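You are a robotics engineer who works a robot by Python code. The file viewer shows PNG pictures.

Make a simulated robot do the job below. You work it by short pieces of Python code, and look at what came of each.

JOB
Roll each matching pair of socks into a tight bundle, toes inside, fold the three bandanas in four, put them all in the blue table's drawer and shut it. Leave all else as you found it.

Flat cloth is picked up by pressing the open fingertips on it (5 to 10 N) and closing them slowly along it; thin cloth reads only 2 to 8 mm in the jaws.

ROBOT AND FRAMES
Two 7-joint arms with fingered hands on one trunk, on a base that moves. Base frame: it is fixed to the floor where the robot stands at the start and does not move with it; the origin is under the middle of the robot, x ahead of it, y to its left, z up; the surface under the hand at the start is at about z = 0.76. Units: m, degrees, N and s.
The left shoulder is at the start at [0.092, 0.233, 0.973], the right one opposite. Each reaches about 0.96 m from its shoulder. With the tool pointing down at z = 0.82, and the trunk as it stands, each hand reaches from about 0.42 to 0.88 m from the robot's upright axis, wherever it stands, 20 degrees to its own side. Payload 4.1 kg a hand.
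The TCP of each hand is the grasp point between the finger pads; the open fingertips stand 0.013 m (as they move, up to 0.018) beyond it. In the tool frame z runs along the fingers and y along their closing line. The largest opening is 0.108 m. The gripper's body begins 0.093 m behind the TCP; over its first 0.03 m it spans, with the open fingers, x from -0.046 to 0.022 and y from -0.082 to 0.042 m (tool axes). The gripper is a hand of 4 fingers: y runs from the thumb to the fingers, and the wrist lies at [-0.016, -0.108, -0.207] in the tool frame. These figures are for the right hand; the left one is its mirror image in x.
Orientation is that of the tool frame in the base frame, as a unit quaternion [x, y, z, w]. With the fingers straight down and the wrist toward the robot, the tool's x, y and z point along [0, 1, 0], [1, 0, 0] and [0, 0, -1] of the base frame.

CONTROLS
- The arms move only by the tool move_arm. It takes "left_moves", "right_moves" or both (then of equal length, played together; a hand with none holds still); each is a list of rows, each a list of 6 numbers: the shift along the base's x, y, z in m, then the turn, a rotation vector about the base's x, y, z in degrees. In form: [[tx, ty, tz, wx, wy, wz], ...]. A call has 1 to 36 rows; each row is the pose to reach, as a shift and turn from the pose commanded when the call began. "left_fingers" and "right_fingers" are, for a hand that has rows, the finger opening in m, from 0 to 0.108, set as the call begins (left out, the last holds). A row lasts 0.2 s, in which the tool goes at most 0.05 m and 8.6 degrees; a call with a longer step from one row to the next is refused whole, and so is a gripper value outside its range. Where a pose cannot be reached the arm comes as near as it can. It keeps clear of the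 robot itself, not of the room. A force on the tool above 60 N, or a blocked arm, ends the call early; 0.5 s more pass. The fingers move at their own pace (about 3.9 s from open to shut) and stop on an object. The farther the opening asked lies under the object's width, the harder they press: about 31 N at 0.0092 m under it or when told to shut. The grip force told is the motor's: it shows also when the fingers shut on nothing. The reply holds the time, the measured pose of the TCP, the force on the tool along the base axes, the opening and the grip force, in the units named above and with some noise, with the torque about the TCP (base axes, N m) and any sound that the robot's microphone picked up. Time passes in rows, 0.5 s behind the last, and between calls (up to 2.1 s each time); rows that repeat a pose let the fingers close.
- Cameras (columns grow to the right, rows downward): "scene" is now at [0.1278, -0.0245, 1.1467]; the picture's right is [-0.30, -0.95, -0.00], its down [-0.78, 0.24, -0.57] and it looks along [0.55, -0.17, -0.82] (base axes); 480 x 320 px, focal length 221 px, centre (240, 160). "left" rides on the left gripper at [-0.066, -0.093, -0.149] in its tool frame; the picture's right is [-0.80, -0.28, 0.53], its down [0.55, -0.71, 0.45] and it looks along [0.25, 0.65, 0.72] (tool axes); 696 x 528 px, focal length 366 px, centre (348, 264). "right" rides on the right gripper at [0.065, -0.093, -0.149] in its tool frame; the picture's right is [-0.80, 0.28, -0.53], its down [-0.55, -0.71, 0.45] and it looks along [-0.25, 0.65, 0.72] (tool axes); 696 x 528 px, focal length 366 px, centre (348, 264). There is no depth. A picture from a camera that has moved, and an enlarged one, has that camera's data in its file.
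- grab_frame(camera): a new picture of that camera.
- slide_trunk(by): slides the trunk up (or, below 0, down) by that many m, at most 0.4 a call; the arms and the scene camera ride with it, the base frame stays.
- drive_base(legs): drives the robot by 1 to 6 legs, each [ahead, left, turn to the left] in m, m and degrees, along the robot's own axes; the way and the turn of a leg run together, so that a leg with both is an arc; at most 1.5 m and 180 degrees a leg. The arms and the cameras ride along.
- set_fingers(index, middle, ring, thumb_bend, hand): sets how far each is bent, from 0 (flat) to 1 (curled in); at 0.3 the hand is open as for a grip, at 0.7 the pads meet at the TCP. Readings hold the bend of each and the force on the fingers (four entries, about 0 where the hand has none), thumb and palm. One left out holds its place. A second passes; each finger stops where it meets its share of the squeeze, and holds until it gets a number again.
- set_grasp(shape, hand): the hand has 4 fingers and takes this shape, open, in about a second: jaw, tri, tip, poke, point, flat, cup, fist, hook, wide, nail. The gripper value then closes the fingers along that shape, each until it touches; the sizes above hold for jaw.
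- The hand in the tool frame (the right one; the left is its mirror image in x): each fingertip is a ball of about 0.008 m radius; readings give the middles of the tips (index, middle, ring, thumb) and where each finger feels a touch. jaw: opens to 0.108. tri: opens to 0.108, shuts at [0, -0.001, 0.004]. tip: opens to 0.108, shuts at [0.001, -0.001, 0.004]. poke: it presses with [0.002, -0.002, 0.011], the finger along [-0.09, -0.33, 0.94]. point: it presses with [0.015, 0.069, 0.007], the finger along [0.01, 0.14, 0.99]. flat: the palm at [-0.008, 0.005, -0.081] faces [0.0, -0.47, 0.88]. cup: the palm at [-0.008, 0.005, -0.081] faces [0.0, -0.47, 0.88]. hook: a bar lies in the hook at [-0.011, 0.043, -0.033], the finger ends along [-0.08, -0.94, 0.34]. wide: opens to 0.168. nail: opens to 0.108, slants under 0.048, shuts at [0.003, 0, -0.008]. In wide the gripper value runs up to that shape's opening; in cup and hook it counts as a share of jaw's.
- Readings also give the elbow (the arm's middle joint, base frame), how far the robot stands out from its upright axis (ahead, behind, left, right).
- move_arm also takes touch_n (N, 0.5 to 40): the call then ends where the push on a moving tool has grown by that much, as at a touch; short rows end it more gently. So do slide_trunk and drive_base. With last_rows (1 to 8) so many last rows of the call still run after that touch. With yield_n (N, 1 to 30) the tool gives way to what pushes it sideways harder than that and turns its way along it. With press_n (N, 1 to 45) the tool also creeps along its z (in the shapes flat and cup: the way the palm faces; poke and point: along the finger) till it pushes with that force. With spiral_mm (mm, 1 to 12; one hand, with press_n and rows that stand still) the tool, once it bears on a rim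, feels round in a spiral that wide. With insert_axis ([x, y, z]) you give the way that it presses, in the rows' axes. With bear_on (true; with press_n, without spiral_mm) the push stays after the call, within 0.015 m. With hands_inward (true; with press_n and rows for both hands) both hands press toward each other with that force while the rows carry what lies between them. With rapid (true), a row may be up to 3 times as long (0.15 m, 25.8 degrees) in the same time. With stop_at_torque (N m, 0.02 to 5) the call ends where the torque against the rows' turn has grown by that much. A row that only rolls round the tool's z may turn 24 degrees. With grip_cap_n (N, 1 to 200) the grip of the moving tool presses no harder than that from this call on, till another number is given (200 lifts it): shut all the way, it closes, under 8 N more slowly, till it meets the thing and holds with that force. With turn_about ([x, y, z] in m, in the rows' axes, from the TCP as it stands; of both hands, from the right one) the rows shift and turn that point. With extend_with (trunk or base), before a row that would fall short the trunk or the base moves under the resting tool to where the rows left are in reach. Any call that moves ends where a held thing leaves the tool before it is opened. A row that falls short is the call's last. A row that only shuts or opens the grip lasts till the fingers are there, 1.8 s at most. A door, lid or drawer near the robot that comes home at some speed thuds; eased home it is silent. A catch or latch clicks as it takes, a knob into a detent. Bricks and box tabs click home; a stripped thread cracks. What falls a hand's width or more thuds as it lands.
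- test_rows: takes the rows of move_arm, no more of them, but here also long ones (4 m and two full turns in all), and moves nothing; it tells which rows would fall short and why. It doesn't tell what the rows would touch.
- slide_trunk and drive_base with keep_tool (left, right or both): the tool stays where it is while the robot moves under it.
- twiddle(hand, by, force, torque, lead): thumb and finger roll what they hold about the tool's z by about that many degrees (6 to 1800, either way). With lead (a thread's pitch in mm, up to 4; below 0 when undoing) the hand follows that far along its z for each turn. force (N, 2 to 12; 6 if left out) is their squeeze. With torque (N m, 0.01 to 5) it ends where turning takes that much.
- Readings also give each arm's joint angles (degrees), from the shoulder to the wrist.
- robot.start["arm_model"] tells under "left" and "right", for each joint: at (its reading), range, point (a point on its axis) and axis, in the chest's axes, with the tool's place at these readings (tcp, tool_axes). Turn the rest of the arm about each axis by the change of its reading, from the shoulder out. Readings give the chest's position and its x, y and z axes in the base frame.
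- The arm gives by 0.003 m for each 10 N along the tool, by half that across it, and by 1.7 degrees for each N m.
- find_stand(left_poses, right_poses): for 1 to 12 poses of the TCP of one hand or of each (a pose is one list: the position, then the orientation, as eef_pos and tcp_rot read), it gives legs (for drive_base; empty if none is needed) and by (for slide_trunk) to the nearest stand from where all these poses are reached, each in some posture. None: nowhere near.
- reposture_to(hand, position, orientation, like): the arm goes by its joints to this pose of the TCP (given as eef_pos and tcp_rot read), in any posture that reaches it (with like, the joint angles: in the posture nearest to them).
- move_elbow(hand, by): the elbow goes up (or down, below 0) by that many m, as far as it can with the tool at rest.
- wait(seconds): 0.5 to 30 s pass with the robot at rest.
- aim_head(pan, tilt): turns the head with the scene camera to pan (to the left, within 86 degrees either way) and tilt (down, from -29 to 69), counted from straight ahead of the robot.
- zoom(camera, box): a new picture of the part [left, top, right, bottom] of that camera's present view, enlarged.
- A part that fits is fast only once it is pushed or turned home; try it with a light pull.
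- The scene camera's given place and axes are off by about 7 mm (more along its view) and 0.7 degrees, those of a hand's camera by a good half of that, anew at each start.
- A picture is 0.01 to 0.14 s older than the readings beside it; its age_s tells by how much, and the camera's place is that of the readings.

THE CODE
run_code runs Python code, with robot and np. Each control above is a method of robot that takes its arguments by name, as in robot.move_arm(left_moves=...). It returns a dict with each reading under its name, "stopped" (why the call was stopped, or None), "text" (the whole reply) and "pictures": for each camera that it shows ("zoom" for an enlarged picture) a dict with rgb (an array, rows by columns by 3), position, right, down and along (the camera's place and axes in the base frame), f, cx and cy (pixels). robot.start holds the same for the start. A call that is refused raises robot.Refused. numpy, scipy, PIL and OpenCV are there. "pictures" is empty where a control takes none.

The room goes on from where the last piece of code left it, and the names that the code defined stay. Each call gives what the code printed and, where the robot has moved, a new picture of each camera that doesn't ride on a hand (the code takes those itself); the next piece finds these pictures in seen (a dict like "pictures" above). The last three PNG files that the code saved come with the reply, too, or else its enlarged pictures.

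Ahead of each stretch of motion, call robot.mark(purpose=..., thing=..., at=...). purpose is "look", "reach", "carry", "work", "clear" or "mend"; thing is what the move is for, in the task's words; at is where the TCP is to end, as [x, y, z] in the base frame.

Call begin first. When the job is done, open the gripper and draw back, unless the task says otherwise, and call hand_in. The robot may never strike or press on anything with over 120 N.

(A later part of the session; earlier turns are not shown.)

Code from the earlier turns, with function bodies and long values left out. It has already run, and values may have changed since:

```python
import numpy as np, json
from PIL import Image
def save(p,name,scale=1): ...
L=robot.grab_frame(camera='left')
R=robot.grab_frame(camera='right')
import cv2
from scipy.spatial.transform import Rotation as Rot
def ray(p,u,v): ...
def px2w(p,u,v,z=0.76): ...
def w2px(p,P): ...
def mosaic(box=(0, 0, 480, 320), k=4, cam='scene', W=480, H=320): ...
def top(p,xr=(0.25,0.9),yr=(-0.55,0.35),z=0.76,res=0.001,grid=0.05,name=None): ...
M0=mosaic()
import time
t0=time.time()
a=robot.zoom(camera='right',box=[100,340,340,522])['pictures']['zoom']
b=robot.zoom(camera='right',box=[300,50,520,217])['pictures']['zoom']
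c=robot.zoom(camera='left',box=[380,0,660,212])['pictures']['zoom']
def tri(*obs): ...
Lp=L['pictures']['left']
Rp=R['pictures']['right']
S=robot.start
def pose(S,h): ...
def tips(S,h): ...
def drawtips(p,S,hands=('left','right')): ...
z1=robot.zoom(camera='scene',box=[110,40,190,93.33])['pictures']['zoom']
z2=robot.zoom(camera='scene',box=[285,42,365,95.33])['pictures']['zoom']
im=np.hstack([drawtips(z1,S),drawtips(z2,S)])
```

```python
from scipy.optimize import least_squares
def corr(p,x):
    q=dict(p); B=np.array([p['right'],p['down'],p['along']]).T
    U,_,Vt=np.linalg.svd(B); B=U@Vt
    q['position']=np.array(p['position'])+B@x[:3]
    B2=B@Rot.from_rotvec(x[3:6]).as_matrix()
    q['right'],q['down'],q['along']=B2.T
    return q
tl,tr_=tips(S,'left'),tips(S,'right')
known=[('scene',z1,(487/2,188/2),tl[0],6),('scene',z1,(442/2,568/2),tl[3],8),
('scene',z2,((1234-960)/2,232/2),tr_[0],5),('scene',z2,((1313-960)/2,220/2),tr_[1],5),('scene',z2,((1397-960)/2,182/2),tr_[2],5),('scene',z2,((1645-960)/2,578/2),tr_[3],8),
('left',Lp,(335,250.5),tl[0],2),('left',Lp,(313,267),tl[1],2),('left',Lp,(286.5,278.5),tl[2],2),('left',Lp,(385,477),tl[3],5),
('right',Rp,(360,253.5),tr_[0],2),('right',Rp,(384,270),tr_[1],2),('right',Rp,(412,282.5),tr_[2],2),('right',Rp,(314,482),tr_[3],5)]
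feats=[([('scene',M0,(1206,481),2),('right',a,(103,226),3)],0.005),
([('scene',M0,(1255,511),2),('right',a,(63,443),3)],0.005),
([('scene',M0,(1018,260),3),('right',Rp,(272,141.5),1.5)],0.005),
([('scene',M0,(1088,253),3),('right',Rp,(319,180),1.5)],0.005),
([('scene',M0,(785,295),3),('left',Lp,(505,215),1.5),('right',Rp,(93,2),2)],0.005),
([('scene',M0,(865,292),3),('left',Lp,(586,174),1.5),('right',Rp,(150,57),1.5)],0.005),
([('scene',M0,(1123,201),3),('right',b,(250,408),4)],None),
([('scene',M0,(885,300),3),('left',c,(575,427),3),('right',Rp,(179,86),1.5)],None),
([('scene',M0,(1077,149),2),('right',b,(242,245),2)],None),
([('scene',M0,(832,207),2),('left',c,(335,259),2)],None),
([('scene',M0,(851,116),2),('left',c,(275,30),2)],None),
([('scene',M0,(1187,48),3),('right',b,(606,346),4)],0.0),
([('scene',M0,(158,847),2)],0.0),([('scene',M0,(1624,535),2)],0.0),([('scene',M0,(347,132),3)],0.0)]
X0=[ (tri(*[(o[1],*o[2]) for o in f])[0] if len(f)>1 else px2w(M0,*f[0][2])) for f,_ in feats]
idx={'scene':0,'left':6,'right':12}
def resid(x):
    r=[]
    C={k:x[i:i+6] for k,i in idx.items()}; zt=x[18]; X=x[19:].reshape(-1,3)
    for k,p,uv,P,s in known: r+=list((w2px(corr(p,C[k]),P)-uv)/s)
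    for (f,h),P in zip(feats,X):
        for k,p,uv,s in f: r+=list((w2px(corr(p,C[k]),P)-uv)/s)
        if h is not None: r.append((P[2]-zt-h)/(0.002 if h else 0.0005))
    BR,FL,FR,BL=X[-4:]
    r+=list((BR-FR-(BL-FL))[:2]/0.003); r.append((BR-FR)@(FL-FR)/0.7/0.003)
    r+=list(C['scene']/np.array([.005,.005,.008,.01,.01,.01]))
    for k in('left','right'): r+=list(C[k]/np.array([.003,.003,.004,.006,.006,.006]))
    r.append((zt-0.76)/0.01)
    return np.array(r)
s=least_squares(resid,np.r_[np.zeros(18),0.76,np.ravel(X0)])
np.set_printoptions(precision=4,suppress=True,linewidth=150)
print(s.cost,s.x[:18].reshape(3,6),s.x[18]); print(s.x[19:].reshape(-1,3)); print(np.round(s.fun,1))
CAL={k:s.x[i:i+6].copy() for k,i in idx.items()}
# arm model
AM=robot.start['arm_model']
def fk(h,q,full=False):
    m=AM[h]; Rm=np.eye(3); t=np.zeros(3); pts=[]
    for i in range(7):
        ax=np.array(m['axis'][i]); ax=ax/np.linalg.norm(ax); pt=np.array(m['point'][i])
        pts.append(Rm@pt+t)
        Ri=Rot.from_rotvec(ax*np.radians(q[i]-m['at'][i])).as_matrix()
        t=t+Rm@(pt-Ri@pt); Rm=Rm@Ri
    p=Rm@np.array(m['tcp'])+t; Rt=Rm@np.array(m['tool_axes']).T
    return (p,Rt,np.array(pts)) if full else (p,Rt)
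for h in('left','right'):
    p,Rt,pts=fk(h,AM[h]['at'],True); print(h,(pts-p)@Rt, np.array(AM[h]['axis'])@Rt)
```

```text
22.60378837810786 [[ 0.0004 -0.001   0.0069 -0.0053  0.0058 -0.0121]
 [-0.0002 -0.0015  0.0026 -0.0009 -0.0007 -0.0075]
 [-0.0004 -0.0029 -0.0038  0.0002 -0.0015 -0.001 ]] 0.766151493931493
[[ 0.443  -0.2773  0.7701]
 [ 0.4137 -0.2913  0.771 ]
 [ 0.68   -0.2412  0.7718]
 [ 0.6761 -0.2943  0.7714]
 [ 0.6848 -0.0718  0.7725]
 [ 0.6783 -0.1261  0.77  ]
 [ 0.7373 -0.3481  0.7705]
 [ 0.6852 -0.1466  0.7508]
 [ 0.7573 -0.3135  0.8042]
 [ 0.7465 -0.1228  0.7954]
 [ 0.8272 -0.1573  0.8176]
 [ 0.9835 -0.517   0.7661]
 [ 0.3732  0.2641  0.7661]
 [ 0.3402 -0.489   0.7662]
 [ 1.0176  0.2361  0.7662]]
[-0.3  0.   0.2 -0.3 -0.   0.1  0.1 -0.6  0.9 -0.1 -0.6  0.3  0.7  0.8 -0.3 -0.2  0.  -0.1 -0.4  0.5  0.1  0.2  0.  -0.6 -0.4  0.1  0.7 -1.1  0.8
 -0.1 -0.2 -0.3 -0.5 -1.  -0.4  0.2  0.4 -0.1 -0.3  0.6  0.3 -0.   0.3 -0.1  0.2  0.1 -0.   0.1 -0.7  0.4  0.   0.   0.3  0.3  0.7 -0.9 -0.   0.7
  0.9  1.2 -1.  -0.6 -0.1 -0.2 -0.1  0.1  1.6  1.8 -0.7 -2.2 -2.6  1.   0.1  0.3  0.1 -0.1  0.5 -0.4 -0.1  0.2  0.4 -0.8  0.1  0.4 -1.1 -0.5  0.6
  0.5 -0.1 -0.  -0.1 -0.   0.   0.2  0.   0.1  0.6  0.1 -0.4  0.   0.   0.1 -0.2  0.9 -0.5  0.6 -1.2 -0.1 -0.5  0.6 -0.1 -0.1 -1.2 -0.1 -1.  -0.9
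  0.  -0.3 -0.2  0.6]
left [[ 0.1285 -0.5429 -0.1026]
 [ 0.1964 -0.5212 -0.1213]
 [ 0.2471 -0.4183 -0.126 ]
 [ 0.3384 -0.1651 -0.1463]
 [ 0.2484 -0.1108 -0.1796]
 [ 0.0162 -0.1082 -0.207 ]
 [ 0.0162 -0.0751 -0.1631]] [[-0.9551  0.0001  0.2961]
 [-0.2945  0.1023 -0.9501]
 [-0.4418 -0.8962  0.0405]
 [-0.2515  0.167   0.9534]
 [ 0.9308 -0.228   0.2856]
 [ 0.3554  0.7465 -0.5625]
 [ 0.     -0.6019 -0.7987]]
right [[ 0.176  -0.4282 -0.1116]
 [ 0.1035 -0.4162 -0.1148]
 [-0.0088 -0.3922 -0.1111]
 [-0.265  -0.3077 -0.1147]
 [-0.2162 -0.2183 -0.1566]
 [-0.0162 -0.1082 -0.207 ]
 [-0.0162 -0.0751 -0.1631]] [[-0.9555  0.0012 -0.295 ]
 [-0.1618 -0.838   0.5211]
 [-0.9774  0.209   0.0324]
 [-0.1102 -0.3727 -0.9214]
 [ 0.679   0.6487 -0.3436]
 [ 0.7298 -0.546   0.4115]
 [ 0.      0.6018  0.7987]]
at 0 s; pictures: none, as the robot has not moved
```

```python
del feats[7]; del X0[7]
s=least_squares(resid,np.r_[np.zeros(18),0.76,np.ravel(X0)])
print(s.cost,s.x[:18].reshape(3,6),s.x[18]); print(s.x[19:].reshape(-1,3))
CAL={k:s.x[i:i+6].copy() for k,i in idx.items()}
M0c=corr(M0,CAL['scene']); Rc=corr(Rp,CAL['right']); Lc=corr(Lp,CAL['left'])
pR,rR=pose(S,'right')
for n,o1,o2 in [('idx PIP',(1252,186),(774/2,452/2)),('idx DIP',(1234,217),(727/2,487/2)),('th MCP',(1364,246),(738/2,801/2)),('th IP',(1360,320),(643/2,908/2))]:
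    X,e=tri((M0c,*o1),(Rc,*o2)); print(n,rR.inv().apply(X-pR),e)
top(M0c,name='t.png',xr=(0.3,1.05),yr=(-0.56,0.32),z=0.768,res=0.0006);
```

```text
9.378374333364526 [[ 0.0002 -0.0012  0.0068 -0.0055  0.0057 -0.0124]
 [-0.0001 -0.0011  0.0019 -0.0005 -0.0002  0.0001]
 [-0.0004 -0.0026 -0.0023  0.001   0.0003 -0.0001]] 0.7648490739304856
[[ 0.4442 -0.2779  0.7688]
 [ 0.4149 -0.2919  0.7698]
 [ 0.6822 -0.2419  0.7704]
 [ 0.6783 -0.2952  0.77  ]
 [ 0.6852 -0.0722  0.7711]
 [ 0.6782 -0.1267  0.7688]
 [ 0.7406 -0.3496  0.7685]
 [ 0.7608 -0.3147  0.8024]
 [ 0.7406 -0.1215  0.7987]
 [ 0.8169 -0.1547  0.8219]
 [ 0.9869 -0.5189  0.7648]
 [ 0.3741  0.2655  0.7648]
 [ 0.3412 -0.4906  0.7649]
 [ 1.0208  0.2373  0.7649]]
idx PIP [ 0.018   0.0443 -0.0412] [0.0011, 0.0011]
idx DIP [ 0.0187  0.0493 -0.0194] [0.0028, 0.0028]
th MCP [ 0.0154 -0.0506 -0.0621] [0.0001, 0.0001]
th IP [ 0.0071 -0.0593 -0.0258] [0.0, 0.0]
at 0 s; pictures: t.png
```

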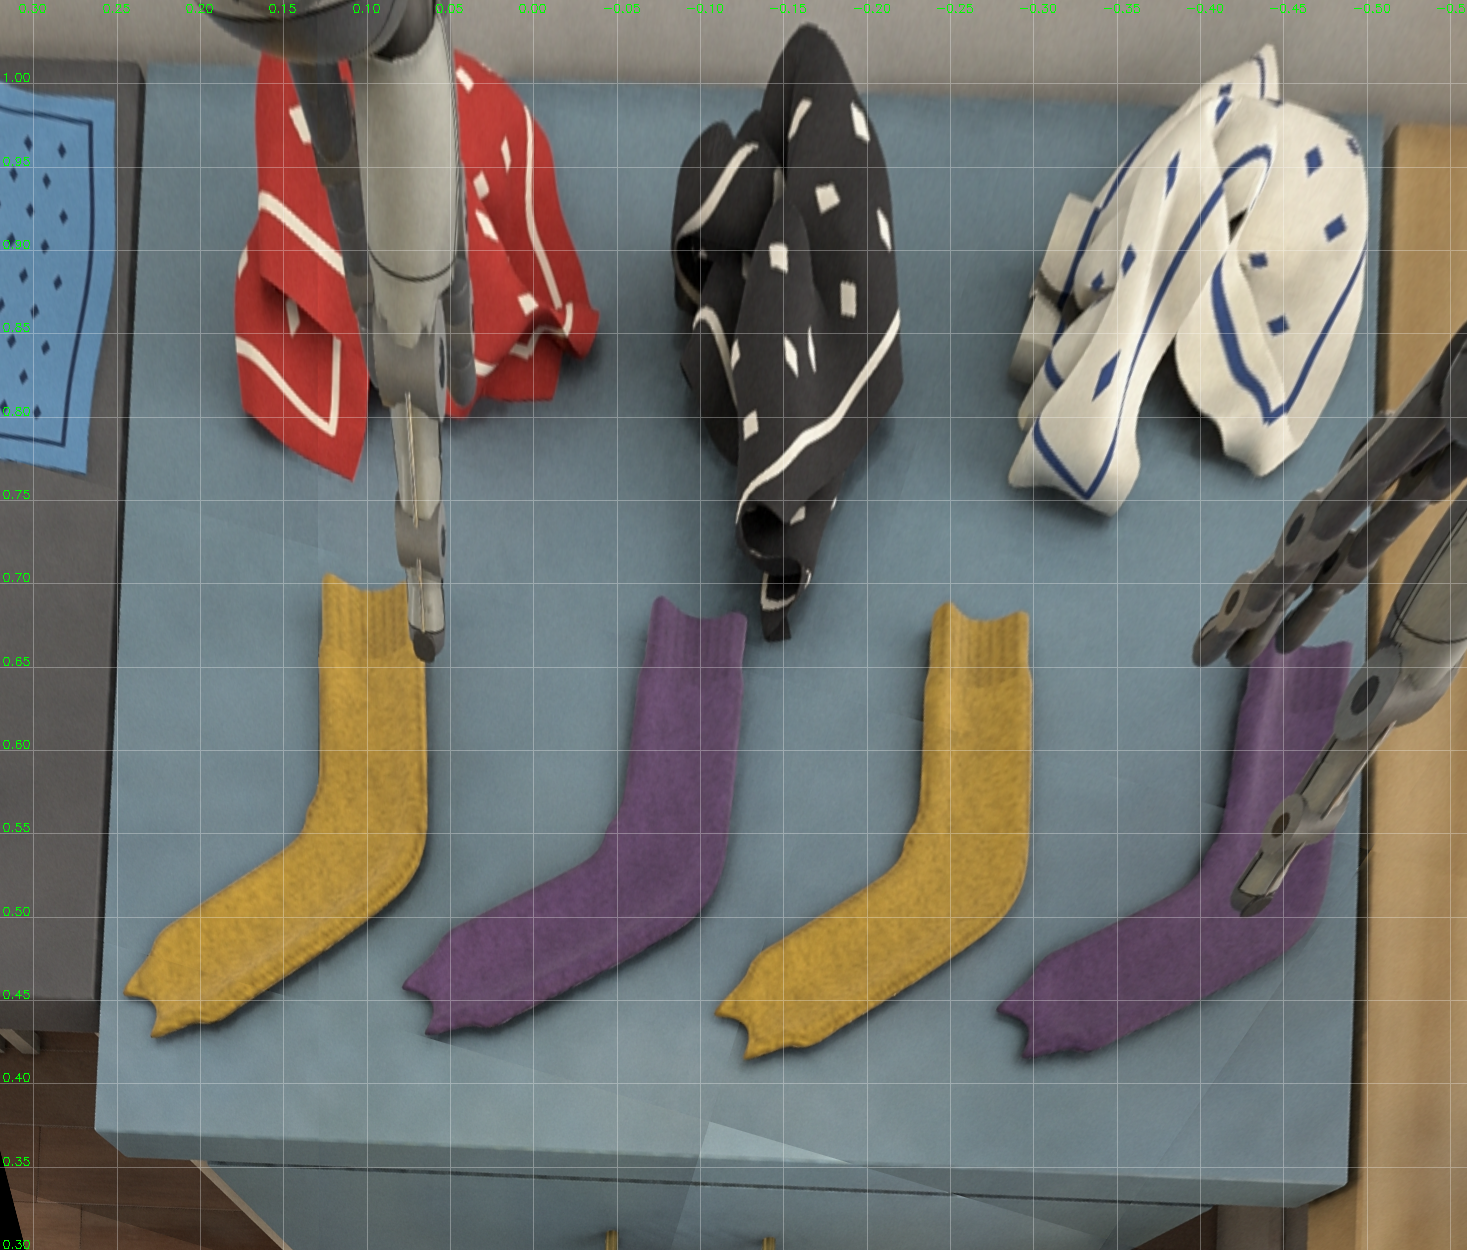

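```python
ZT=0.764
ST={'S':robot.start}
def upd(r):
    if 'left_eef_pos' in r: ST['S']=r
    return r
def cur(h): return pose(ST['S'],h)
R0=Rot.from_matrix(np.array([[0,1,0],[1,0,0],[0,0,-1]]).T)
def ori(head=0,tilt=0,roll=0):
    # head: heading of tool y; tilt>0: hand leans toward its +y (finger) side; roll: about tool y
    return Rot.from_euler('z',head,degrees=True)*Rot.from_euler('y',tilt,degrees=True)*Rot.from_euler('x',roll,degrees=True)*R0
def dirv(a): return np.array([np.cos(np.radians(a)),np.sin(np.radians(a)),0.])
def ik(h,p,r,q0=None,chest=None,w=0.002):
    if chest is None: chest=(np.array(ST['S']['chest position']),np.array(ST['S']['chest axes']).T)
    pc=chest[1].T@(np.array(p)-chest[0]); Rc_=chest[1].T@r.as_matrix()
    rg=np.array(AM[h]['range']); q0=np.array(ST['S'][h+'_joint angles'] if q0 is None else q0,float)
    q0=np.clip(q0,rg[:,0]+2.1,rg[:,1]-2.1)
    def f(q):
        P,Rt=fk(h,q); return np.r_[(P-pc)*100,Rot.from_matrix(Rt@Rc_.T).as_rotvec()*30,(q-q0)*w]
    s=least_squares(f,q0,bounds=(rg[:,0]+2,rg[:,1]-2),max_nfev=60)
    return s.x,np.linalg.norm(s.fun[:3])/100,np.degrees(np.linalg.norm(s.fun[3:6])/30)
from scipy.spatial.transform import Slerp
from scipy.interpolate import PchipInterpolator
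def dense(h,wps,start=None,smooth=True,n=200):
    p0,r0=start if start is not None else cur(h)
    P=[p0]+[np.array(w[0],float) for w in wps]; Rs=[r0]
    for w in wps: Rs.append(w[1] if w[1] is not None else Rs[-1])
    return np.array(P),Rs
def mkrows(paths,v=0.035,wv=6.5,n=None,hold=0,ease=True,smooth=True,starts=None):
    # paths: {hand:[(p,R),...]} equal numbers of waypoints
    D={h:dense(h,w,None if starts is None else starts[h]) for h,w in paths.items()}
    K=len(next(iter(D.values()))[0]); seg=np.zeros(K-1)
    for h,(P,Rs) in D.items():
        for i in range(K-1):
            seg[i]=max(seg[i],np.linalg.norm(P[i+1]-P[i])/v,np.degrees((Rs[i+1]*Rs[i].inv()).magnitude())/wv,1e-3)
    T=np.r_[0,np.cumsum(seg)]
    N=n or max(1,int(np.ceil(T[-1]*(1.25 if ease else 1))))
    while True:
        u=np.arange(1,N+1)/N
        if ease and N>3: u=0.55*u+0.45*(3*u**2-2*u**3)
        tt=np.clip(u*T[-1],0,T[-1]); out={}; ok=True
        for h,(P,Rs) in D.items():
            pp=PchipInterpolator(T,P)(tt) if smooth else np.array([np.interp(tt,T,P[:,k]) for k in range(3)]).T
            rr=Slerp(T,Rot.concatenate(Rs))(tt)
            rows=np.hstack([pp-P[0],(rr*Rs[0].inv()).as_rotvec(degrees=True)])
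            al=Rot.concatenate([Rs[0],rr])
            if np.linalg.norm(np.diff(np.vstack([P[0],pp]),axis=0),axis=1).max()>0.049 or np.degrees((al[1:]*al[:-1].inv()).magnitude()).max()>8.4: ok=False
            out[h+'_moves']=rows.tolist()+[rows[-1].tolist()]*hold
        if ok: return out
        N+=1
def show(r=None,hs=('left','right')):
    S=ST['S']
    if r is not None and r.get('stopped'): print('STOPPED:',r['stopped'])
    for h in hs:
        p,q=cur(h); e=(q*R0.inv()).as_euler('ZYX',degrees=True)
        print(h[0],'p',p,'ori',np.round(e,1),'F',S[h+'_wrist_force'],'gap',S[h+'_finger_gap'],'grip',S[h+'_grip_force'],'ff',S[h+'_finger forces'],'q',np.round(S[h+'_joint angles']).astype(int).tolist())
    if r is not None:
        keys=('left_','right_','t:','trunk travel','robot x','stands out','chest ','head pan')
        ex=[l for l in r['text'].split('\n') if l and not l.startswith(keys)]
        if ex: print('  |',' | '.join(ex))
def test(**kw):
    rows=mkrows({h:kw[h] for h in('left','right') if h in kw},v=0.045,wv=8,ease=False)
    r=robot.test_rows(**rows); print(len(next(iter(rows.values()))),r['text']); return r
def go(left=None,right=None,lf=None,rf=None,v=0.035,wv=6.5,n=None,hold=0,ease=True,smooth=True,quiet=False,**kw):
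    paths={h:w for h,w in(('left',left),('right',right)) if w is not None}
    rows=mkrows(paths,v,wv,n,hold,ease,smooth)
    if lf is not None: rows['left_fingers']=lf
    if rf is not None: rows['right_fingers']=rf
    r=upd(robot.move_arm(**rows,**kw))
    if not quiet or r.get('stopped'): show(r,tuple(paths))
    return r
def cam(c): return corr(robot.grab_frame(camera=c)['pictures'][c],CAL[c])
def scene(box=(0,0,480,320),k=3): return corr(mosaic(box,k) if 480%k==0 and 320%k==0 else mosaic(box,4),CAL['scene'])
for dz,dx in((0,0),(0.15,0.0),(0.2,0.1),(0.3,0.15)):
  ch=(np.array([0.0037+dx,0,0.954+dz]),np.eye(3))
  for h,p,hd in(('left',(0.46,0.0,0.79),-60),('left',(0.45,-0.16,0.79),-55),('left',(0.6,-0.1,0.8),-5),('right',(0.6,-0.1,0.8),-5),('right',(0.6,-0.27,0.8),0),('right',(0.45,-0.16,0.79),125),('right',(0.45,-0.16,0.79),-55)):
    ok=[]
    for sg in(1,-1):
        q=None
        if hd==125:
            for hh in(30,60,90): q,_,_=ik(h,p,ori(hh,0),q,ch)
        for t in range(0,91,15):
            q,e,ea=ik(h,p,ori(hd,sg*t),q,ch)
            if e<0.003 and ea<1.5: ok.append(sg*t)
    print(dz,dx,h,p,hd,(min(ok),max(ok)) if ok else None)
```

```text
0 0 left (0.46, 0.0, 0.79) -60 (-90, 60)
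0 0 left (0.45, -0.16, 0.79) -55 (-60, 60)
0 0 left (0.6, -0.1, 0.8) -5 (-75, 60)
0 0 right (0.6, -0.1, 0.8) -5 (-60, 75)
0 0 right (0.6, -0.27, 0.8) 0 (-45, 60)
0 0 right (0.45, -0.16, 0.79) 125 (-90, -30)
0 0 right (0.45, -0.16, 0.79) -55 (-75, 90)
0.15 0.0 left (0.46, 0.0, 0.79) -60 (-90, 60)
0.15 0.0 left (0.45, -0.16, 0.79) -55 (-45, 60)
0.15 0.0 left (0.6, -0.1, 0.8) -5 (-60, 45)
0.15 0.0 right (0.6, -0.1, 0.8) -5 (-45, 75)
0.15 0.0 right (0.6, -0.27, 0.8) 0 (-30, 60)
0.15 0.0 right (0.45, -0.16, 0.79) 125 (-75, -15)
0.15 0.0 right (0.45, -0.16, 0.79) -55 (-60, 90)
0.2 0.1 left (0.46, 0.0, 0.79) -60 (-90, 90)
0.2 0.1 left (0.45, -0.16, 0.79) -55 (-15, 75)
0.2 0.1 left (0.6, -0.1, 0.8) -5 (-45, 75)
0.2 0.1 right (0.6, -0.1, 0.8) -5 (-45, 90)
0.2 0.1 right (0.6, -0.27, 0.8) 0 (-30, 90)
0.2 0.1 right (0.45, -0.16, 0.79) 125 (-90, 90)
0.2 0.1 right (0.45, -0.16, 0.79) -55 (-45, 90)
0.3 0.15 left (0.46, 0.0, 0.79) -60 (-30, 90)
0.3 0.15 left (0.45, -0.16, 0.79) -55 (0, 60)
0.3 0.15 left (0.6, -0.1, 0.8) -5 (-45, 75)
0.3 0.15 right (0.6, -0.1, 0.8) -5 (-30, 90)
0.3 0.15 right (0.6, -0.27, 0.8) 0 (-15, 90)
0.3 0.15 right (0.45, -0.16, 0.79) 125 (-75, 90)
0.3 0.15 right (0.45, -0.16, 0.79) -55 (-45, 90)
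at 0 s; pictures: none, as the robot has not moved
```

```python
from scipy import ndimage as ndi
from scipy.spatial import cKDTree
def masks(p,xr,yr,z,res=0.001):
    im=top(p,xr=xr,yr=yr,z=z,res=res,grid=0); hsv=cv2.cvtColor(im,cv2.COLOR_RGB2HSV)
    H,Sa,V=hsv[...,0].astype(int),hsv[...,1].astype(int),hsv[...,2].astype(int)
    ym=(H>14)&(H<30)&(Sa>140)&(V>70); pm=(H>128)&(H<165)&(Sa>50)
    out={}
    for n,m in(('Y',ym),('P',pm)):
        m=ndi.binary_fill_holes(ndi.binary_opening(m,iterations=1)); lab,k=ndi.label(m); out[n]=[]
        for i in range(1,k+1):
            if (lab==i).sum()*res*res>0.001:
                rr,cc=np.nonzero(lab==i); out[n].append(np.c_[xr[1]-rr*res,yr[1]-cc*res])
        out[n].sort(key=lambda A:-A[:,1].mean())
    return out
mk=masks(M0c,(0.38,0.72),(-0.497,0.26),0.769)
def reg(A,B):
    tB=cKDTree(B); tA=cKDTree(A); ca=A.mean(0); best=None
    from scipy.optimize import minimize
    A2=A[::3]
    def cost(x):
        c,s_=np.cos(x[2]*0.01),np.sin(x[2]*0.01); Q=(A2-ca)@np.array([[c,s_],[-s_,c]])+ca+x[:2]*0.001
        return (np.maximum(tB.query(Q)[0]-0.0007,0)**2).mean()*1e6
    r=minimize(cost,np.r_[(B.mean(0)-ca)*1000,0],method='Powell'); return ca,r.x[:2]*0.001,np.degrees(r.x[2]*0.01),r.fun
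for k in mk: print(k,[(len(A),A.mean(0)) for A in mk[k]])
print('Y1->Y2',reg(mk['Y'][0],mk['Y'][1])); print('P2->P1',reg(mk['P'][-1],mk['P'][0]))
gL=np.array([0.474,0.192,0.81]); gR=np.array([0.645,0.098,0.81]); sh=np.array([-0.016,-0.36,0])
test(left=[(gL,ori(-56)),(gL+[0,0,-0.025],None),(gL+[0,0,0.06],None),(gL+sh+[0,0,0.06],None),(gL+sh+[0,0,-0.02],None)],
     right=[(gR,ori(0)),(gR+[0,0,-0.025],None),(gR+[0,0,0.06],None),(gR+sh+[0,0,0.06],None),(gR+sh+[0,0,-0.02],None)]);
```

```text
Y [(19021, array([0.552 , 0.1294])), (19371, array([ 0.5369, -0.2303]))]
P [(19389, array([ 0.5428, -0.0505])), (16018, array([ 0.5178, -0.3996]))]
Y1->Y2 (array([0.552 , 0.1294]), array([-0.0174, -0.3588]), np.float64(-2.4310067142259535), np.float64(0.00046613600512818675))
P2->P1 (array([ 0.5178, -0.3996]), array([0.0164, 0.358 ]), np.float64(1.1288798155341622), np.float64(0.0018872455284979453))
Traceback (most recent call last):
  File "code9", line 27, in <module>
    test(left=[(gL,ori(-56)),(gL+[0,0,-0.025],None),(gL+[0,0,0.06],None),(gL+sh+[0,0,0.06],None),(gL+sh+[0,0,-0.02],None)],
    ~~~~^^^^^^^^^^^^^^^^^^^^^^^^^^^^^^^^^^^^^^^^^^^^^^^^^^^^^^^^^^^^^^^^^^^^^^^^^^^^^^^^^^^^^^^^^^^^^^^^^^^^^^^^^^^^^^^^^^^
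  File "code8", line 62, in test
    r=robot.test_rows(**rows); print(len(next(iter(rows.values()))),r['text']); return r
Refused: the rows must be a list of 1 to 36 entries
at 0 s; pictures: none, as the robot has not moved
```

```python
def test(**kw):
    rows={}
    for h in('left','right'):
        if h in kw:
            P,Rs=dense(h,kw[h]); rows[h+'_moves']=[list(P[i]-P[0])+list((Rs[i]*Rs[0].inv()).as_rotvec(degrees=True)) for i in range(1,len(P))]
    r=robot.test_rows(**rows); print(r['text']); return r
r=test(left=[(gL,ori(-56)),(gL+[0,0,-0.025],None),(gL+[0,0,0.06],None),(gL+sh+[0,0,0.06],None),(gL+sh+[0,0,-0.02],None)],
     right=[(gR,ori(0)),(gR+[0,0,-0.025],None),(gR+[0,0,0.06],None),(gR+sh+[0,0,0.06],None),(gR+sh+[0,0,-0.02],None)]);print(r.keys())
```

```text
left hand would fall short: row 1, 2, 3 (row 1: joint 7 at its end (1 is at the shoulder); short by 0.019 m and 5.0 degrees; another posture of the arm reaches the last pose; with extend_with the robot looks for a place from which the rows are in reach)
left fingertips at the last pose, as now bent (base frame): [[0.484, -0.223, 0.787], [0.499, -0.212, 0.787], [0.515, -0.203, 0.791], [0.429, -0.113, 0.789]]
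right fingertips at the last pose, as now bent (base frame): [[0.689, -0.252, 0.787], [0.69, -0.271, 0.787], [0.69, -0.289, 0.791], [0.567, -0.268, 0.789]]
dict_keys(['stopped', 'text', 'left hand would fall short', 'left fingertips at the last pose, as now bent (base frame)', 'right fingertips at the last pose, as now bent (base frame)', 'pictures'])
at 0 s; pictures: scene
```

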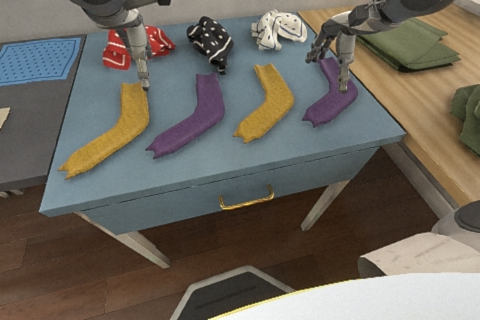

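```python
def ikpath(h,wps,q0=None,chest=None,start=None,pr=True,steps=5):
    q=np.array(ST['S'][h+'_joint angles'] if q0 is None else q0,float)
    P,Rs=dense(h,wps,start); out=[]
    for i in range(1,len(P)):
        sl=Slerp([0,1],Rot.concatenate([Rs[i-1],Rs[i]]))
        for u in np.arange(1,steps+1)/steps:
            q,e,ea=ik(h,P[i-1]+(P[i]-P[i-1])*u,sl(u),q,chest)
        _,_,pts=fk(h,q,True); c0=np.array(ST['S']['chest position']) if chest is None else chest[0]
        if pr: print(h[0],P[i],np.round((Rs[i]*R0.inv()).as_euler('ZYX',degrees=True)),np.round(q).astype(int),'err %.3f %.1f'%(e,ea),'elb',np.round(pts[3]+c0,2))
        out.append((q,e,ea))
    return out
ikpath('left',[(gL,ori(hd)) for hd in(0,-20,-40,-56)]+[(gL+sh,ori(-56))])
print()
ikpath('left',[(gL,ori(hd)) for hd in(0,20,34)]+[(gL+sh,ori(34))])
print()
ikpath('left',[(gL+sh/2,ori(-60,t)) for t in(0,-20,-40,-20,0,20,40,60)])
print()
ikpath('right',[(gR,ori(0)),(gR+sh,ori(0)),((0.62,-0.455,0.8),ori(-6))]);
```

```text
l [0.474 0.192 0.81 ] [0. 0. 0.] [  70   71  -48  134 -113   91 -104] err 0.000 0.0 elb [0.33 0.54 0.99]
l [0.474 0.192 0.81 ] [-20.   0.   0.] [  64   77  -46  132 -107   74 -128] err 0.000 0.0 elb [0.29 0.56 0.99]
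l [0.474 0.192 0.81 ] [-40.   0.   0.] [  59   80  -44  127  -95   63 -157] err 0.000 0.0 elb [0.27 0.58 0.99]
l [0.474 0.192 0.81 ] [-56.   0.   0.] [  64   80  -51  126  -90   58 -170] err 0.017 4.4 elb [0.28 0.57 1.  ]
l [ 0.458 -0.168  0.81 ] [-56.   0.   0.] [  89   25  -63  104 -111   71 -138] err 0.000 0.0 elb [0.48 0.26 0.99]

l [0.474 0.192 0.81 ] [0. 0. 0.] [  70   71  -48  134 -113   91 -104] err 0.000 0.0 elb [0.33 0.54 0.99]
l [0.474 0.192 0.81 ] [20.  0.  0.] [  74   64  -51  134 -115  108  -83] err 0.000 0.0 elb [0.37 0.5  0.99]
l [0.474 0.192 0.81 ] [34.  0.  0.] [  81   61  -59  131 -112  113  -67] err 0.000 0.0 elb [0.39 0.48 1.02]
l [ 0.458 -0.168  0.81 ] [34.  0.  0.] [ 106    7  -74   86 -106  112  -50] err 0.000 0.0 elb [0.44 0.1  1.06]

l [0.466 0.012 0.81 ] [-60.   0.   0.] [  71   49  -50  119 -102   72 -157] err 0.000 0.0 elb [0.42 0.44 0.94]
l [0.466 0.012 0.81 ] [-60. -20.   0.] [  58   56  -43  129 -112   54 -157] err 0.000 0.0 elb [0.37 0.49 0.89]
l [0.466 0.012 0.81 ] [-60. -40.   0.] [  41   58  -37  133 -124   33 -158] err 0.000 0.0 elb [0.3  0.52 0.83]
l [0.466 0.012 0.81 ] [-60. -20.   0.] [  58   56  -43  129 -112   54 -157] err 0.000 0.0 elb [0.37 0.49 0.89]
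l [0.466 0.012 0.81 ] [-60.   0.   0.] [  71   49  -50  119 -102   72 -157] err 0.000 0.0 elb [0.42 0.44 0.94]
l [0.466 0.012 0.81 ] [-60.  20.   0.] [  81   41  -57  107  -93   87 -159] err 0.000 0.0 elb [0.45 0.37 0.97]
l [0.466 0.012 0.81 ] [-60.  40.  -0.] [  87   32  -65   93  -87  101 -162] err 0.000 0.0 elb [0.47 0.3  0.99]
l [0.466 0.012 0.81 ] [-60.  60.   0.] [  91   23  -73   78  -82  113 -166] err 0.000 0.0 elb [0.48 0.24 1.  ]

r [0.645 0.098 0.81 ] [0. 0. 0.] [  79   18  -46   84 -140  101 -117] err 0.000 0.0 elb [ 0.47 -0.23  0.92]
r [ 0.629 -0.262  0.81 ] [0. 0. 0.] [  54   62  -28  106 -121   89 -138] err 0.000 0.0 elb [ 0.33 -0.53  0.91]
r [ 0.62  -0.455  0.8  ] [-6.  0.  0.] [  36   79  -17   95 -110   74 -155] err 0.000 0.0 elb [ 0.22 -0.6   0.93]
at 0 s; pictures: none, as the robot has not moved
```

```python
gL=np.array([0.476,0.189,0.805]); gR=np.array([0.642,0.097,0.805])
robot.mark(purpose='reach',thing='yellow sock',at=[0.476,0.189,0.785])
t0=time.time()
r=go(left=[((0.53,0.13,0.845),ori(-26)),(gL,ori(-42))],right=[((0.60,-0.04,0.85),ori(0)),(gR,ori(0))],lf=0.045,rf=0.045)
print(time.time()-t0); print(r['text'])
Lp=cam('left'); Rp=cam('right')
Image.fromarray(np.hstack([drawtips(Lp,ST['S']),drawtips(Rp,ST['S'])])).save('a.png')
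im=np.hstack([top(p,xr=(0.38,0.76),yr=(0.0,0.3),z=0.769,res=0.0006,grid=0) for p in(M0c,Lp,Rp)]); Image.fromarray(im).save('b.png')
```

```text
l p [0.4752 0.1903 0.8053] ori [-41.8  -0.    0.1] F [-0.5, 1.3, 1.6] gap 0.0449 grip 0.0 ff [0.0, 0.0, 0.0, 0.0, 0.0, 0.1] q [57, 79, -41, 127, -95, 64, -159]
r p [0.6411 0.0977 0.8059] ori [0.  0.2 0. ] F [-1.3, 1.5, -0.9] gap 0.0461 grip 0.1 ff [0.0, 0.0, 0.0, 0.1, 0.0, 0.0] q [86, 22, -55, 84, -131, 96, -110]
  | left joints allow a turn about the tool's z of: [0.0, -90.0] | right joints allow a turn about the tool's z of: [90.0, -50.0]
6.067824125289917
t: 4.7
left_eef_pos: [0.4752, 0.1903, 0.8053]
left_tcp_rot: [0.913, 0.408, 0.001, 0.0]
left_wrist_force: [-0.5, 1.3, 1.6]
left_wrist_torque: [-0.22, 0.04, 0.16]
left_finger_gap: 0.0449
left_grip_force: 0.0
left_shape: jaw
left_bend: [0.53, 0.53, 0.53, 0.53]
left_finger forces: [0.0, 0.0, 0.0, 0.0, 0.0, 0.1]
left_fingertips: [[-0.0094, 0.0303, 0.0042], [0.0097, 0.0295, 0.004], [0.0266, 0.0305, 0.0002], [0.0023, -0.0303, 0.0034]]
left_joint angles: [57.1, 78.7, -41.1, 126.6, -95.1, 64.3, -159.0]
left_elbow: [0.27, 0.575, 0.971]
right_eef_pos: [0.6411, 0.0977, 0.8059]
right_tcp_rot: [0.707, 0.707, -0.001, -0.001]
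right_wrist_force: [-1.3, 1.5, -0.9]
right_wrist_torque: [-0.1, -0.39, -0.21]
right_finger_gap: 0.0461
right_grip_force: 0.1
right_shape: jaw
right_bend: [0.54, 0.53, 0.53, 0.52]
right_finger forces: [0.0, 0.0, 0.0, 0.1, 0.0, 0.0]
right_fingertips: [[0.0091, 0.029, 0.0034], [-0.0101, 0.0306, 0.0042], [-0.0273, 0.0309, -0.0004], [-0.0031, -0.0311, 0.0028]]
right_joint angles: [85.5, 22.3, -55.3, 84.3, -130.9, 95.6, -110.3]
right_elbow: [0.476, -0.245, 0.96]
left joints allow a turn about the tool's z of: [0.0, -90.0]
right joints allow a turn about the tool's z of: [90.0, -50.0]
trunk travel left (down, up): [-0.461, 0.479]
robot x, y, heading: [-0.0006, 0.0012, 0.2]
stands out: [0.71, 0.29, 0.65, 0.32]
chest position: [0.004, 0.0015, 0.9498]
chest axes: [[1.0, 0.0001, -0.0042], [-0.0001, 1.0, -0.0016], [0.0042, 0.0016, 1.0]]
head pan, tilt: [-17.4, 54.9]
at 5 s; pictures: scene, a.png, b.png
```

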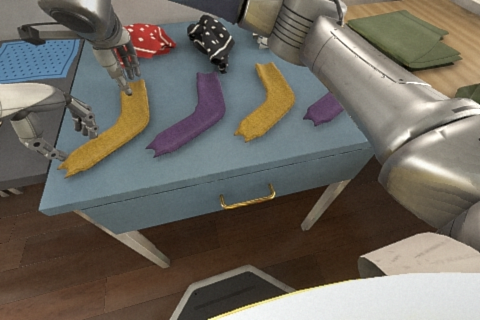

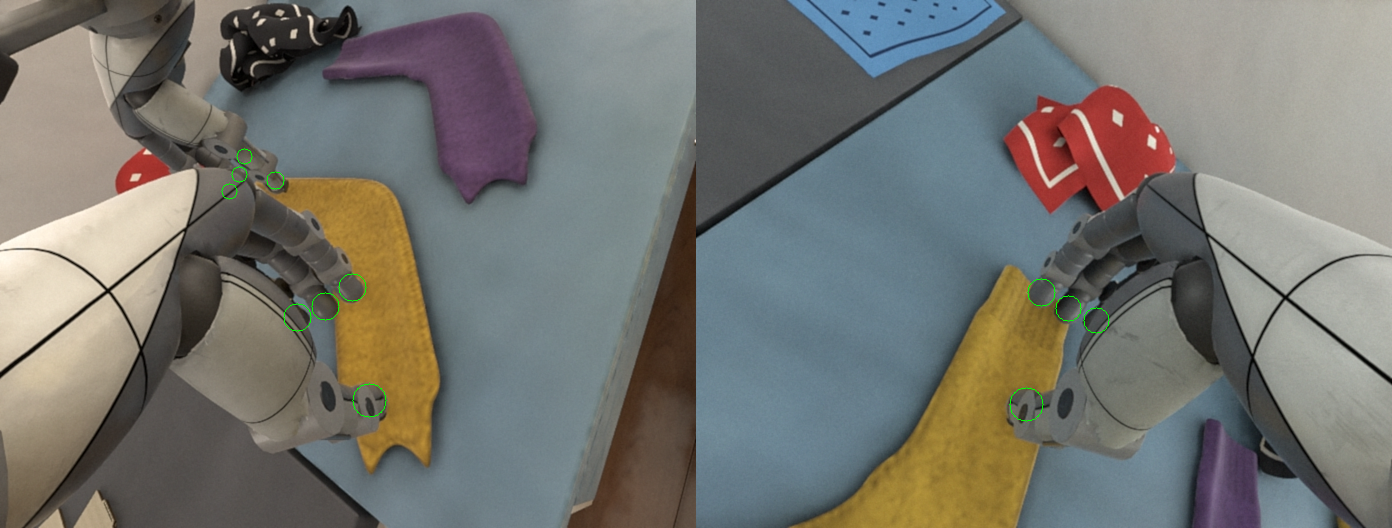

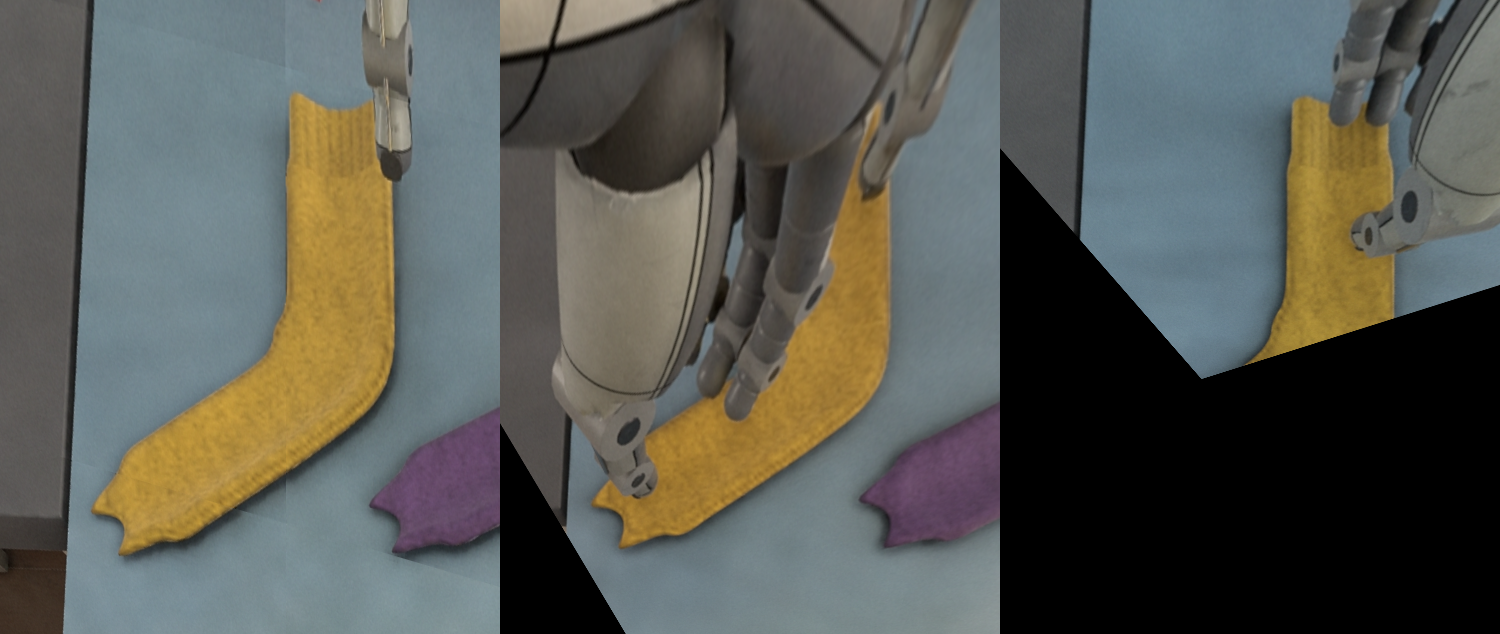

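```python
robot.mark(purpose='reach',thing='yellow sock',at=[0.472,0.186,0.78])
r=go(left=[((0.472,0.186,0.789),ori(-42))],right=[((0.642,0.099,0.789),ori(0))],n=3,hold=5,press_n=5)
def both(name='a.png',tp=False):
    global Lp,Rp
    Lp=cam('left'); Rp=cam('right')
    Image.fromarray(np.hstack([drawtips(p,ST['S']) if tp else np.asarray(p['rgb']).astype(np.uint8) for p in(Lp,Rp)])).save(name)
def zs(P,half=40,c='scene',name=None):
    p=cam(c); u,v=w2px(p,P); H,W=p['rgb'].shape[:2]; hw=half*W/H
    u=np.clip(u,hw,W-hw); v=np.clip(v,half,H-half)
    q=corr(robot.zoom(camera=c,box=[float(u-hw),float(v-half),float(u+hw),float(v+half)])['pictures']['zoom'],CAL[c])
    if name: save(q,name,2 if c=='scene' else 1)
    return q
both(); print(tips(ST['S'],'left'),tips(ST['S'],'right'))
zs(cur('left')[0],30,name='b.png');
```

```text
l p [0.4718 0.1864 0.7902] ori [-42.4  -0.1  -0. ] F [-0.6, 1.7, 0.7] gap 0.0449 grip 0.0 ff [0.1, 0.0, 0.0, 0.1, 0.0, 0.1] q [56, 78, -42, 128, -97, 63, -158]
r p [0.642  0.0989 0.7771] ori [0.  0.2 0. ] F [-0.8, 2.8, 0.1] gap 0.0461 grip 0.1 ff [0.0, 0.1, 0.0, 0.1, 0.0, 0.1] q [84, 22, -57, 84, -132, 94, -109]
  | left joints allow a turn about the tool's z of: [0.0, -90.0] | right joints allow a turn about the tool's z of: [90.0, -50.0]
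[[0.4879 0.159  0.7861]
 [0.5001 0.1737 0.7862]
 [0.5123 0.1855 0.79  ]
 [0.451  0.2085 0.7867]] [[0.671  0.108  0.7736]
 [0.6726 0.0888 0.7728]
 [0.6729 0.0716 0.7774]
 [0.6109 0.0958 0.7744]]
at 7 s; pictures: scene, a.png, b.png
```

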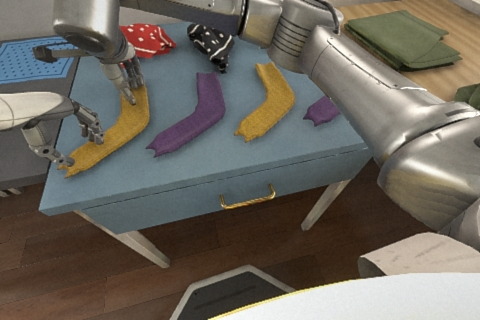

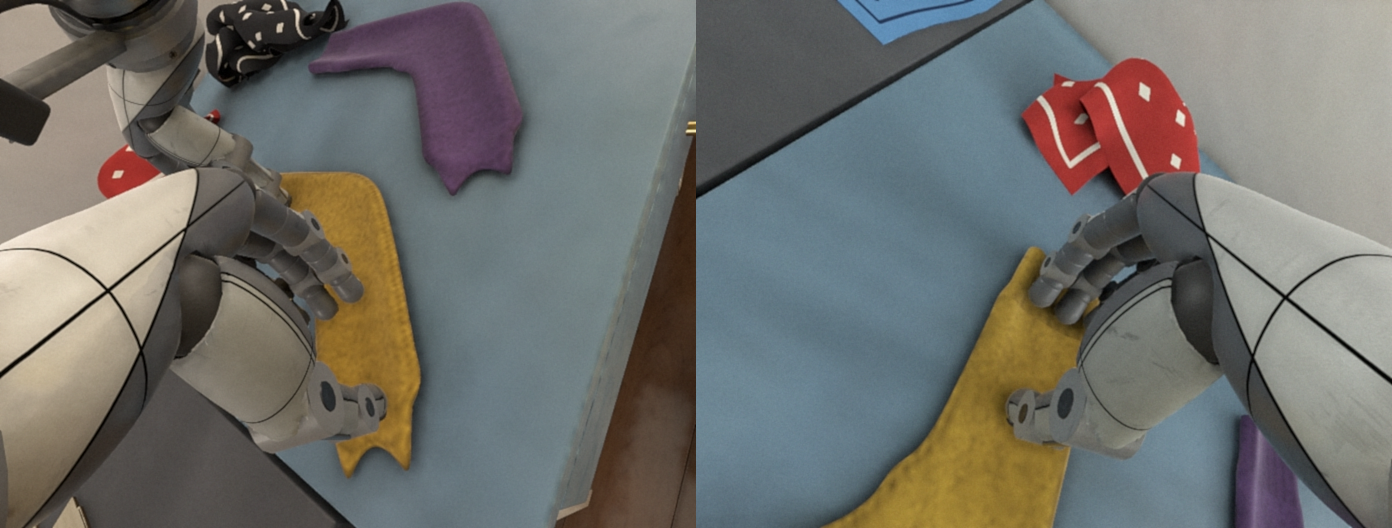

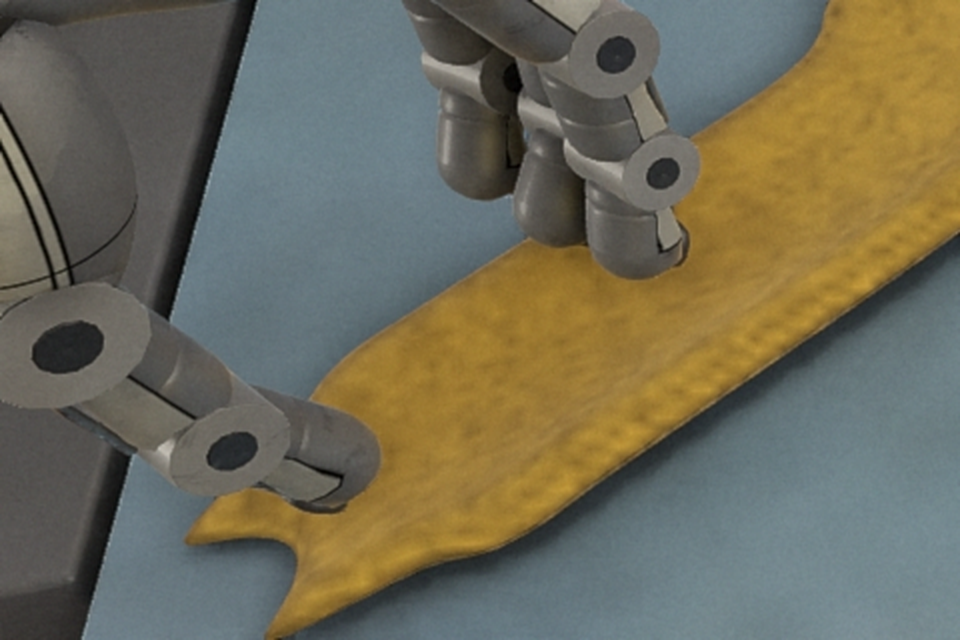

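```python
def press(h,n=5,rows=4,f=None,d=(0,0,0),**kw):
    a={h+'_moves':[list(np.array(d)*(i+1)/rows)+[0,0,0] for i in range(rows)]}
    if f is not None: a[h+'_fingers']=f
    r=upd(robot.move_arm(**a,press_n=n,**kw)); show(r,(h,)); return r
r=press('right',5,4); print(r['text'][-900:])
r=press('left',5,8)
print(tips(ST['S'],'left'),tips(ST['S'],'right'))
both()
```

```text
r p [0.6423 0.0992 0.7751] ori [ 0.  -0.2  0. ] F [-0.5, 1.8, 6.2] gap 0.0435 grip 0.0 ff [0.0, 0.0, 0.0, 0.0, 0.0, 0.1] q [84, 22, -58, 84, -133, 93, -109]
  | right joints allow a turn about the tool's z of: [90.0, -50.0]
, 0.0992, 0.7751]
right_tcp_rot: [0.707, 0.707, 0.001, 0.001]
right_wrist_force: [-0.5, 1.8, 6.2]
right_mean force: [-0.47, 2.26, 3.65]
right_wrist_torque: [-0.32, 0.06, -0.17]
right_finger_gap: 0.0435
right_grip_force: 0.0
right_shape: jaw
right_bend: [0.53, 0.54, 0.53, 0.54]
right_finger forces: [0.0, 0.0, 0.0, 0.0, 0.0, 0.1]
right_fingertips: [[0.0077, 0.0299, 0.0052], [-0.0101, 0.0306, 0.0042], [-0.0273, 0.0309, -0.0004], [-0.0031, -0.0311, 0.0028]]
right_joint angles: [83.5, 21.7, -57.6, 84.5, -132.8, 93.3, -108.9]
right_elbow: [0.475, -0.245, 0.944]
right joints allow a turn about the tool's z of: [90.0, -50.0]
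trunk travel left (down, up): [-0.457, 0.483]
robot x, y, heading: [-0.0006, 0.0012, 0.2]
stands out: [0.71, 0.29, 0.65, 0.32]
chest position: [0.0034, 0.0014, 0.9499]
chest axes: [[1.0, 0.0, -0.0036], [0.0, 1.0, -0.0015], [0.0036, 0.0015, 1.0]]
head pan, tilt: [-17.4, 54.9]
l p [0.4719 0.1861 0.7821] ori [-42.4  -0.1  -0. ] F [-1.2, 1.4, 1.6] gap 0.0449 grip 0.2 ff [0.1, 0.1, 0.0, 0.0, 0.0, 0.0] q [55, 78, -42, 128, -98, 63, -158]
  | left joints allow a turn about the tool's z of: [0.0, -90.0]
[[0.488  0.1587 0.778 ]
 [0.5002 0.1734 0.7781]
 [0.5124 0.1852 0.7819]
 [0.4511 0.2082 0.7786]] [[0.6719 0.1073 0.7703]
 [0.672  0.0913 0.7719]
 [0.6729 0.0723 0.7759]
 [0.6122 0.0969 0.7717]]
at 10 s; pictures: scene, a.png
```

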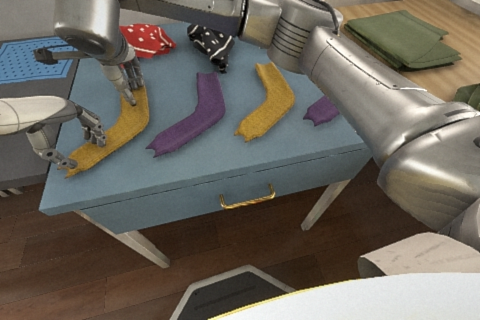

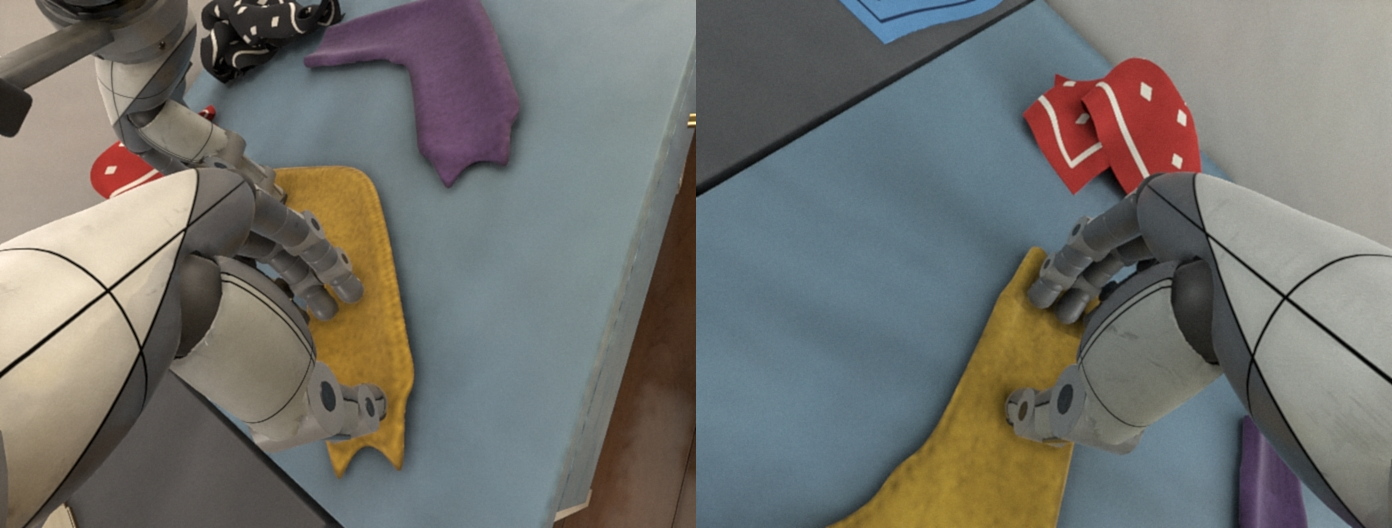

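```python
r=press('left',7,4,d=(0,0,-0.004))
robot.mark(purpose='work',thing='yellow sock',at=[0.642,0.099,0.776])
r=press('right',6,10,f=0.0,grip_cap_n=15)
print(tips(ST['S'],'left'),tips(ST['S'],'right'))
both(); zs(cur('right')[0],30,name='b.png'); zs(cur('right')[0],100,c='right',name='c.png');
```

```text
l p [0.4721 0.1862 0.7748] ori [-42.4  -0.1  -0. ] F [-0.6, 0.7, 1.2] gap 0.0449 grip 0.0 ff [0.0, 0.1, 0.1, 0.1, 0.0, 0.1] q [54, 77, -43, 128, -99, 62, -158]
  | left joints allow a turn about the tool's z of: [10.0, -90.0]
r p [0.642  0.0992 0.7744] ori [-0.  -0.2  0.1] F [-0.2, 1.6, 6.0] gap 0.0063 grip 14.8 ff [0.0, 0.0, 0.1, 0.0, 0.0, 0.1] q [84, 22, -58, 85, -133, 93, -109]
  | right joints allow a turn about the tool's z of: [90.0, -50.0]
[[0.4881 0.1586 0.7708]
 [0.5003 0.1733 0.7709]
 [0.5125 0.1851 0.7747]
 [0.4512 0.2081 0.7714]] [[0.6516 0.1082 0.771 ]
 [0.6514 0.0889 0.7716]
 [0.6479 0.0717 0.7738]
 [0.6381 0.1014 0.7734]]
at 14 s; pictures: scene, a.png, b.png, c.png
```

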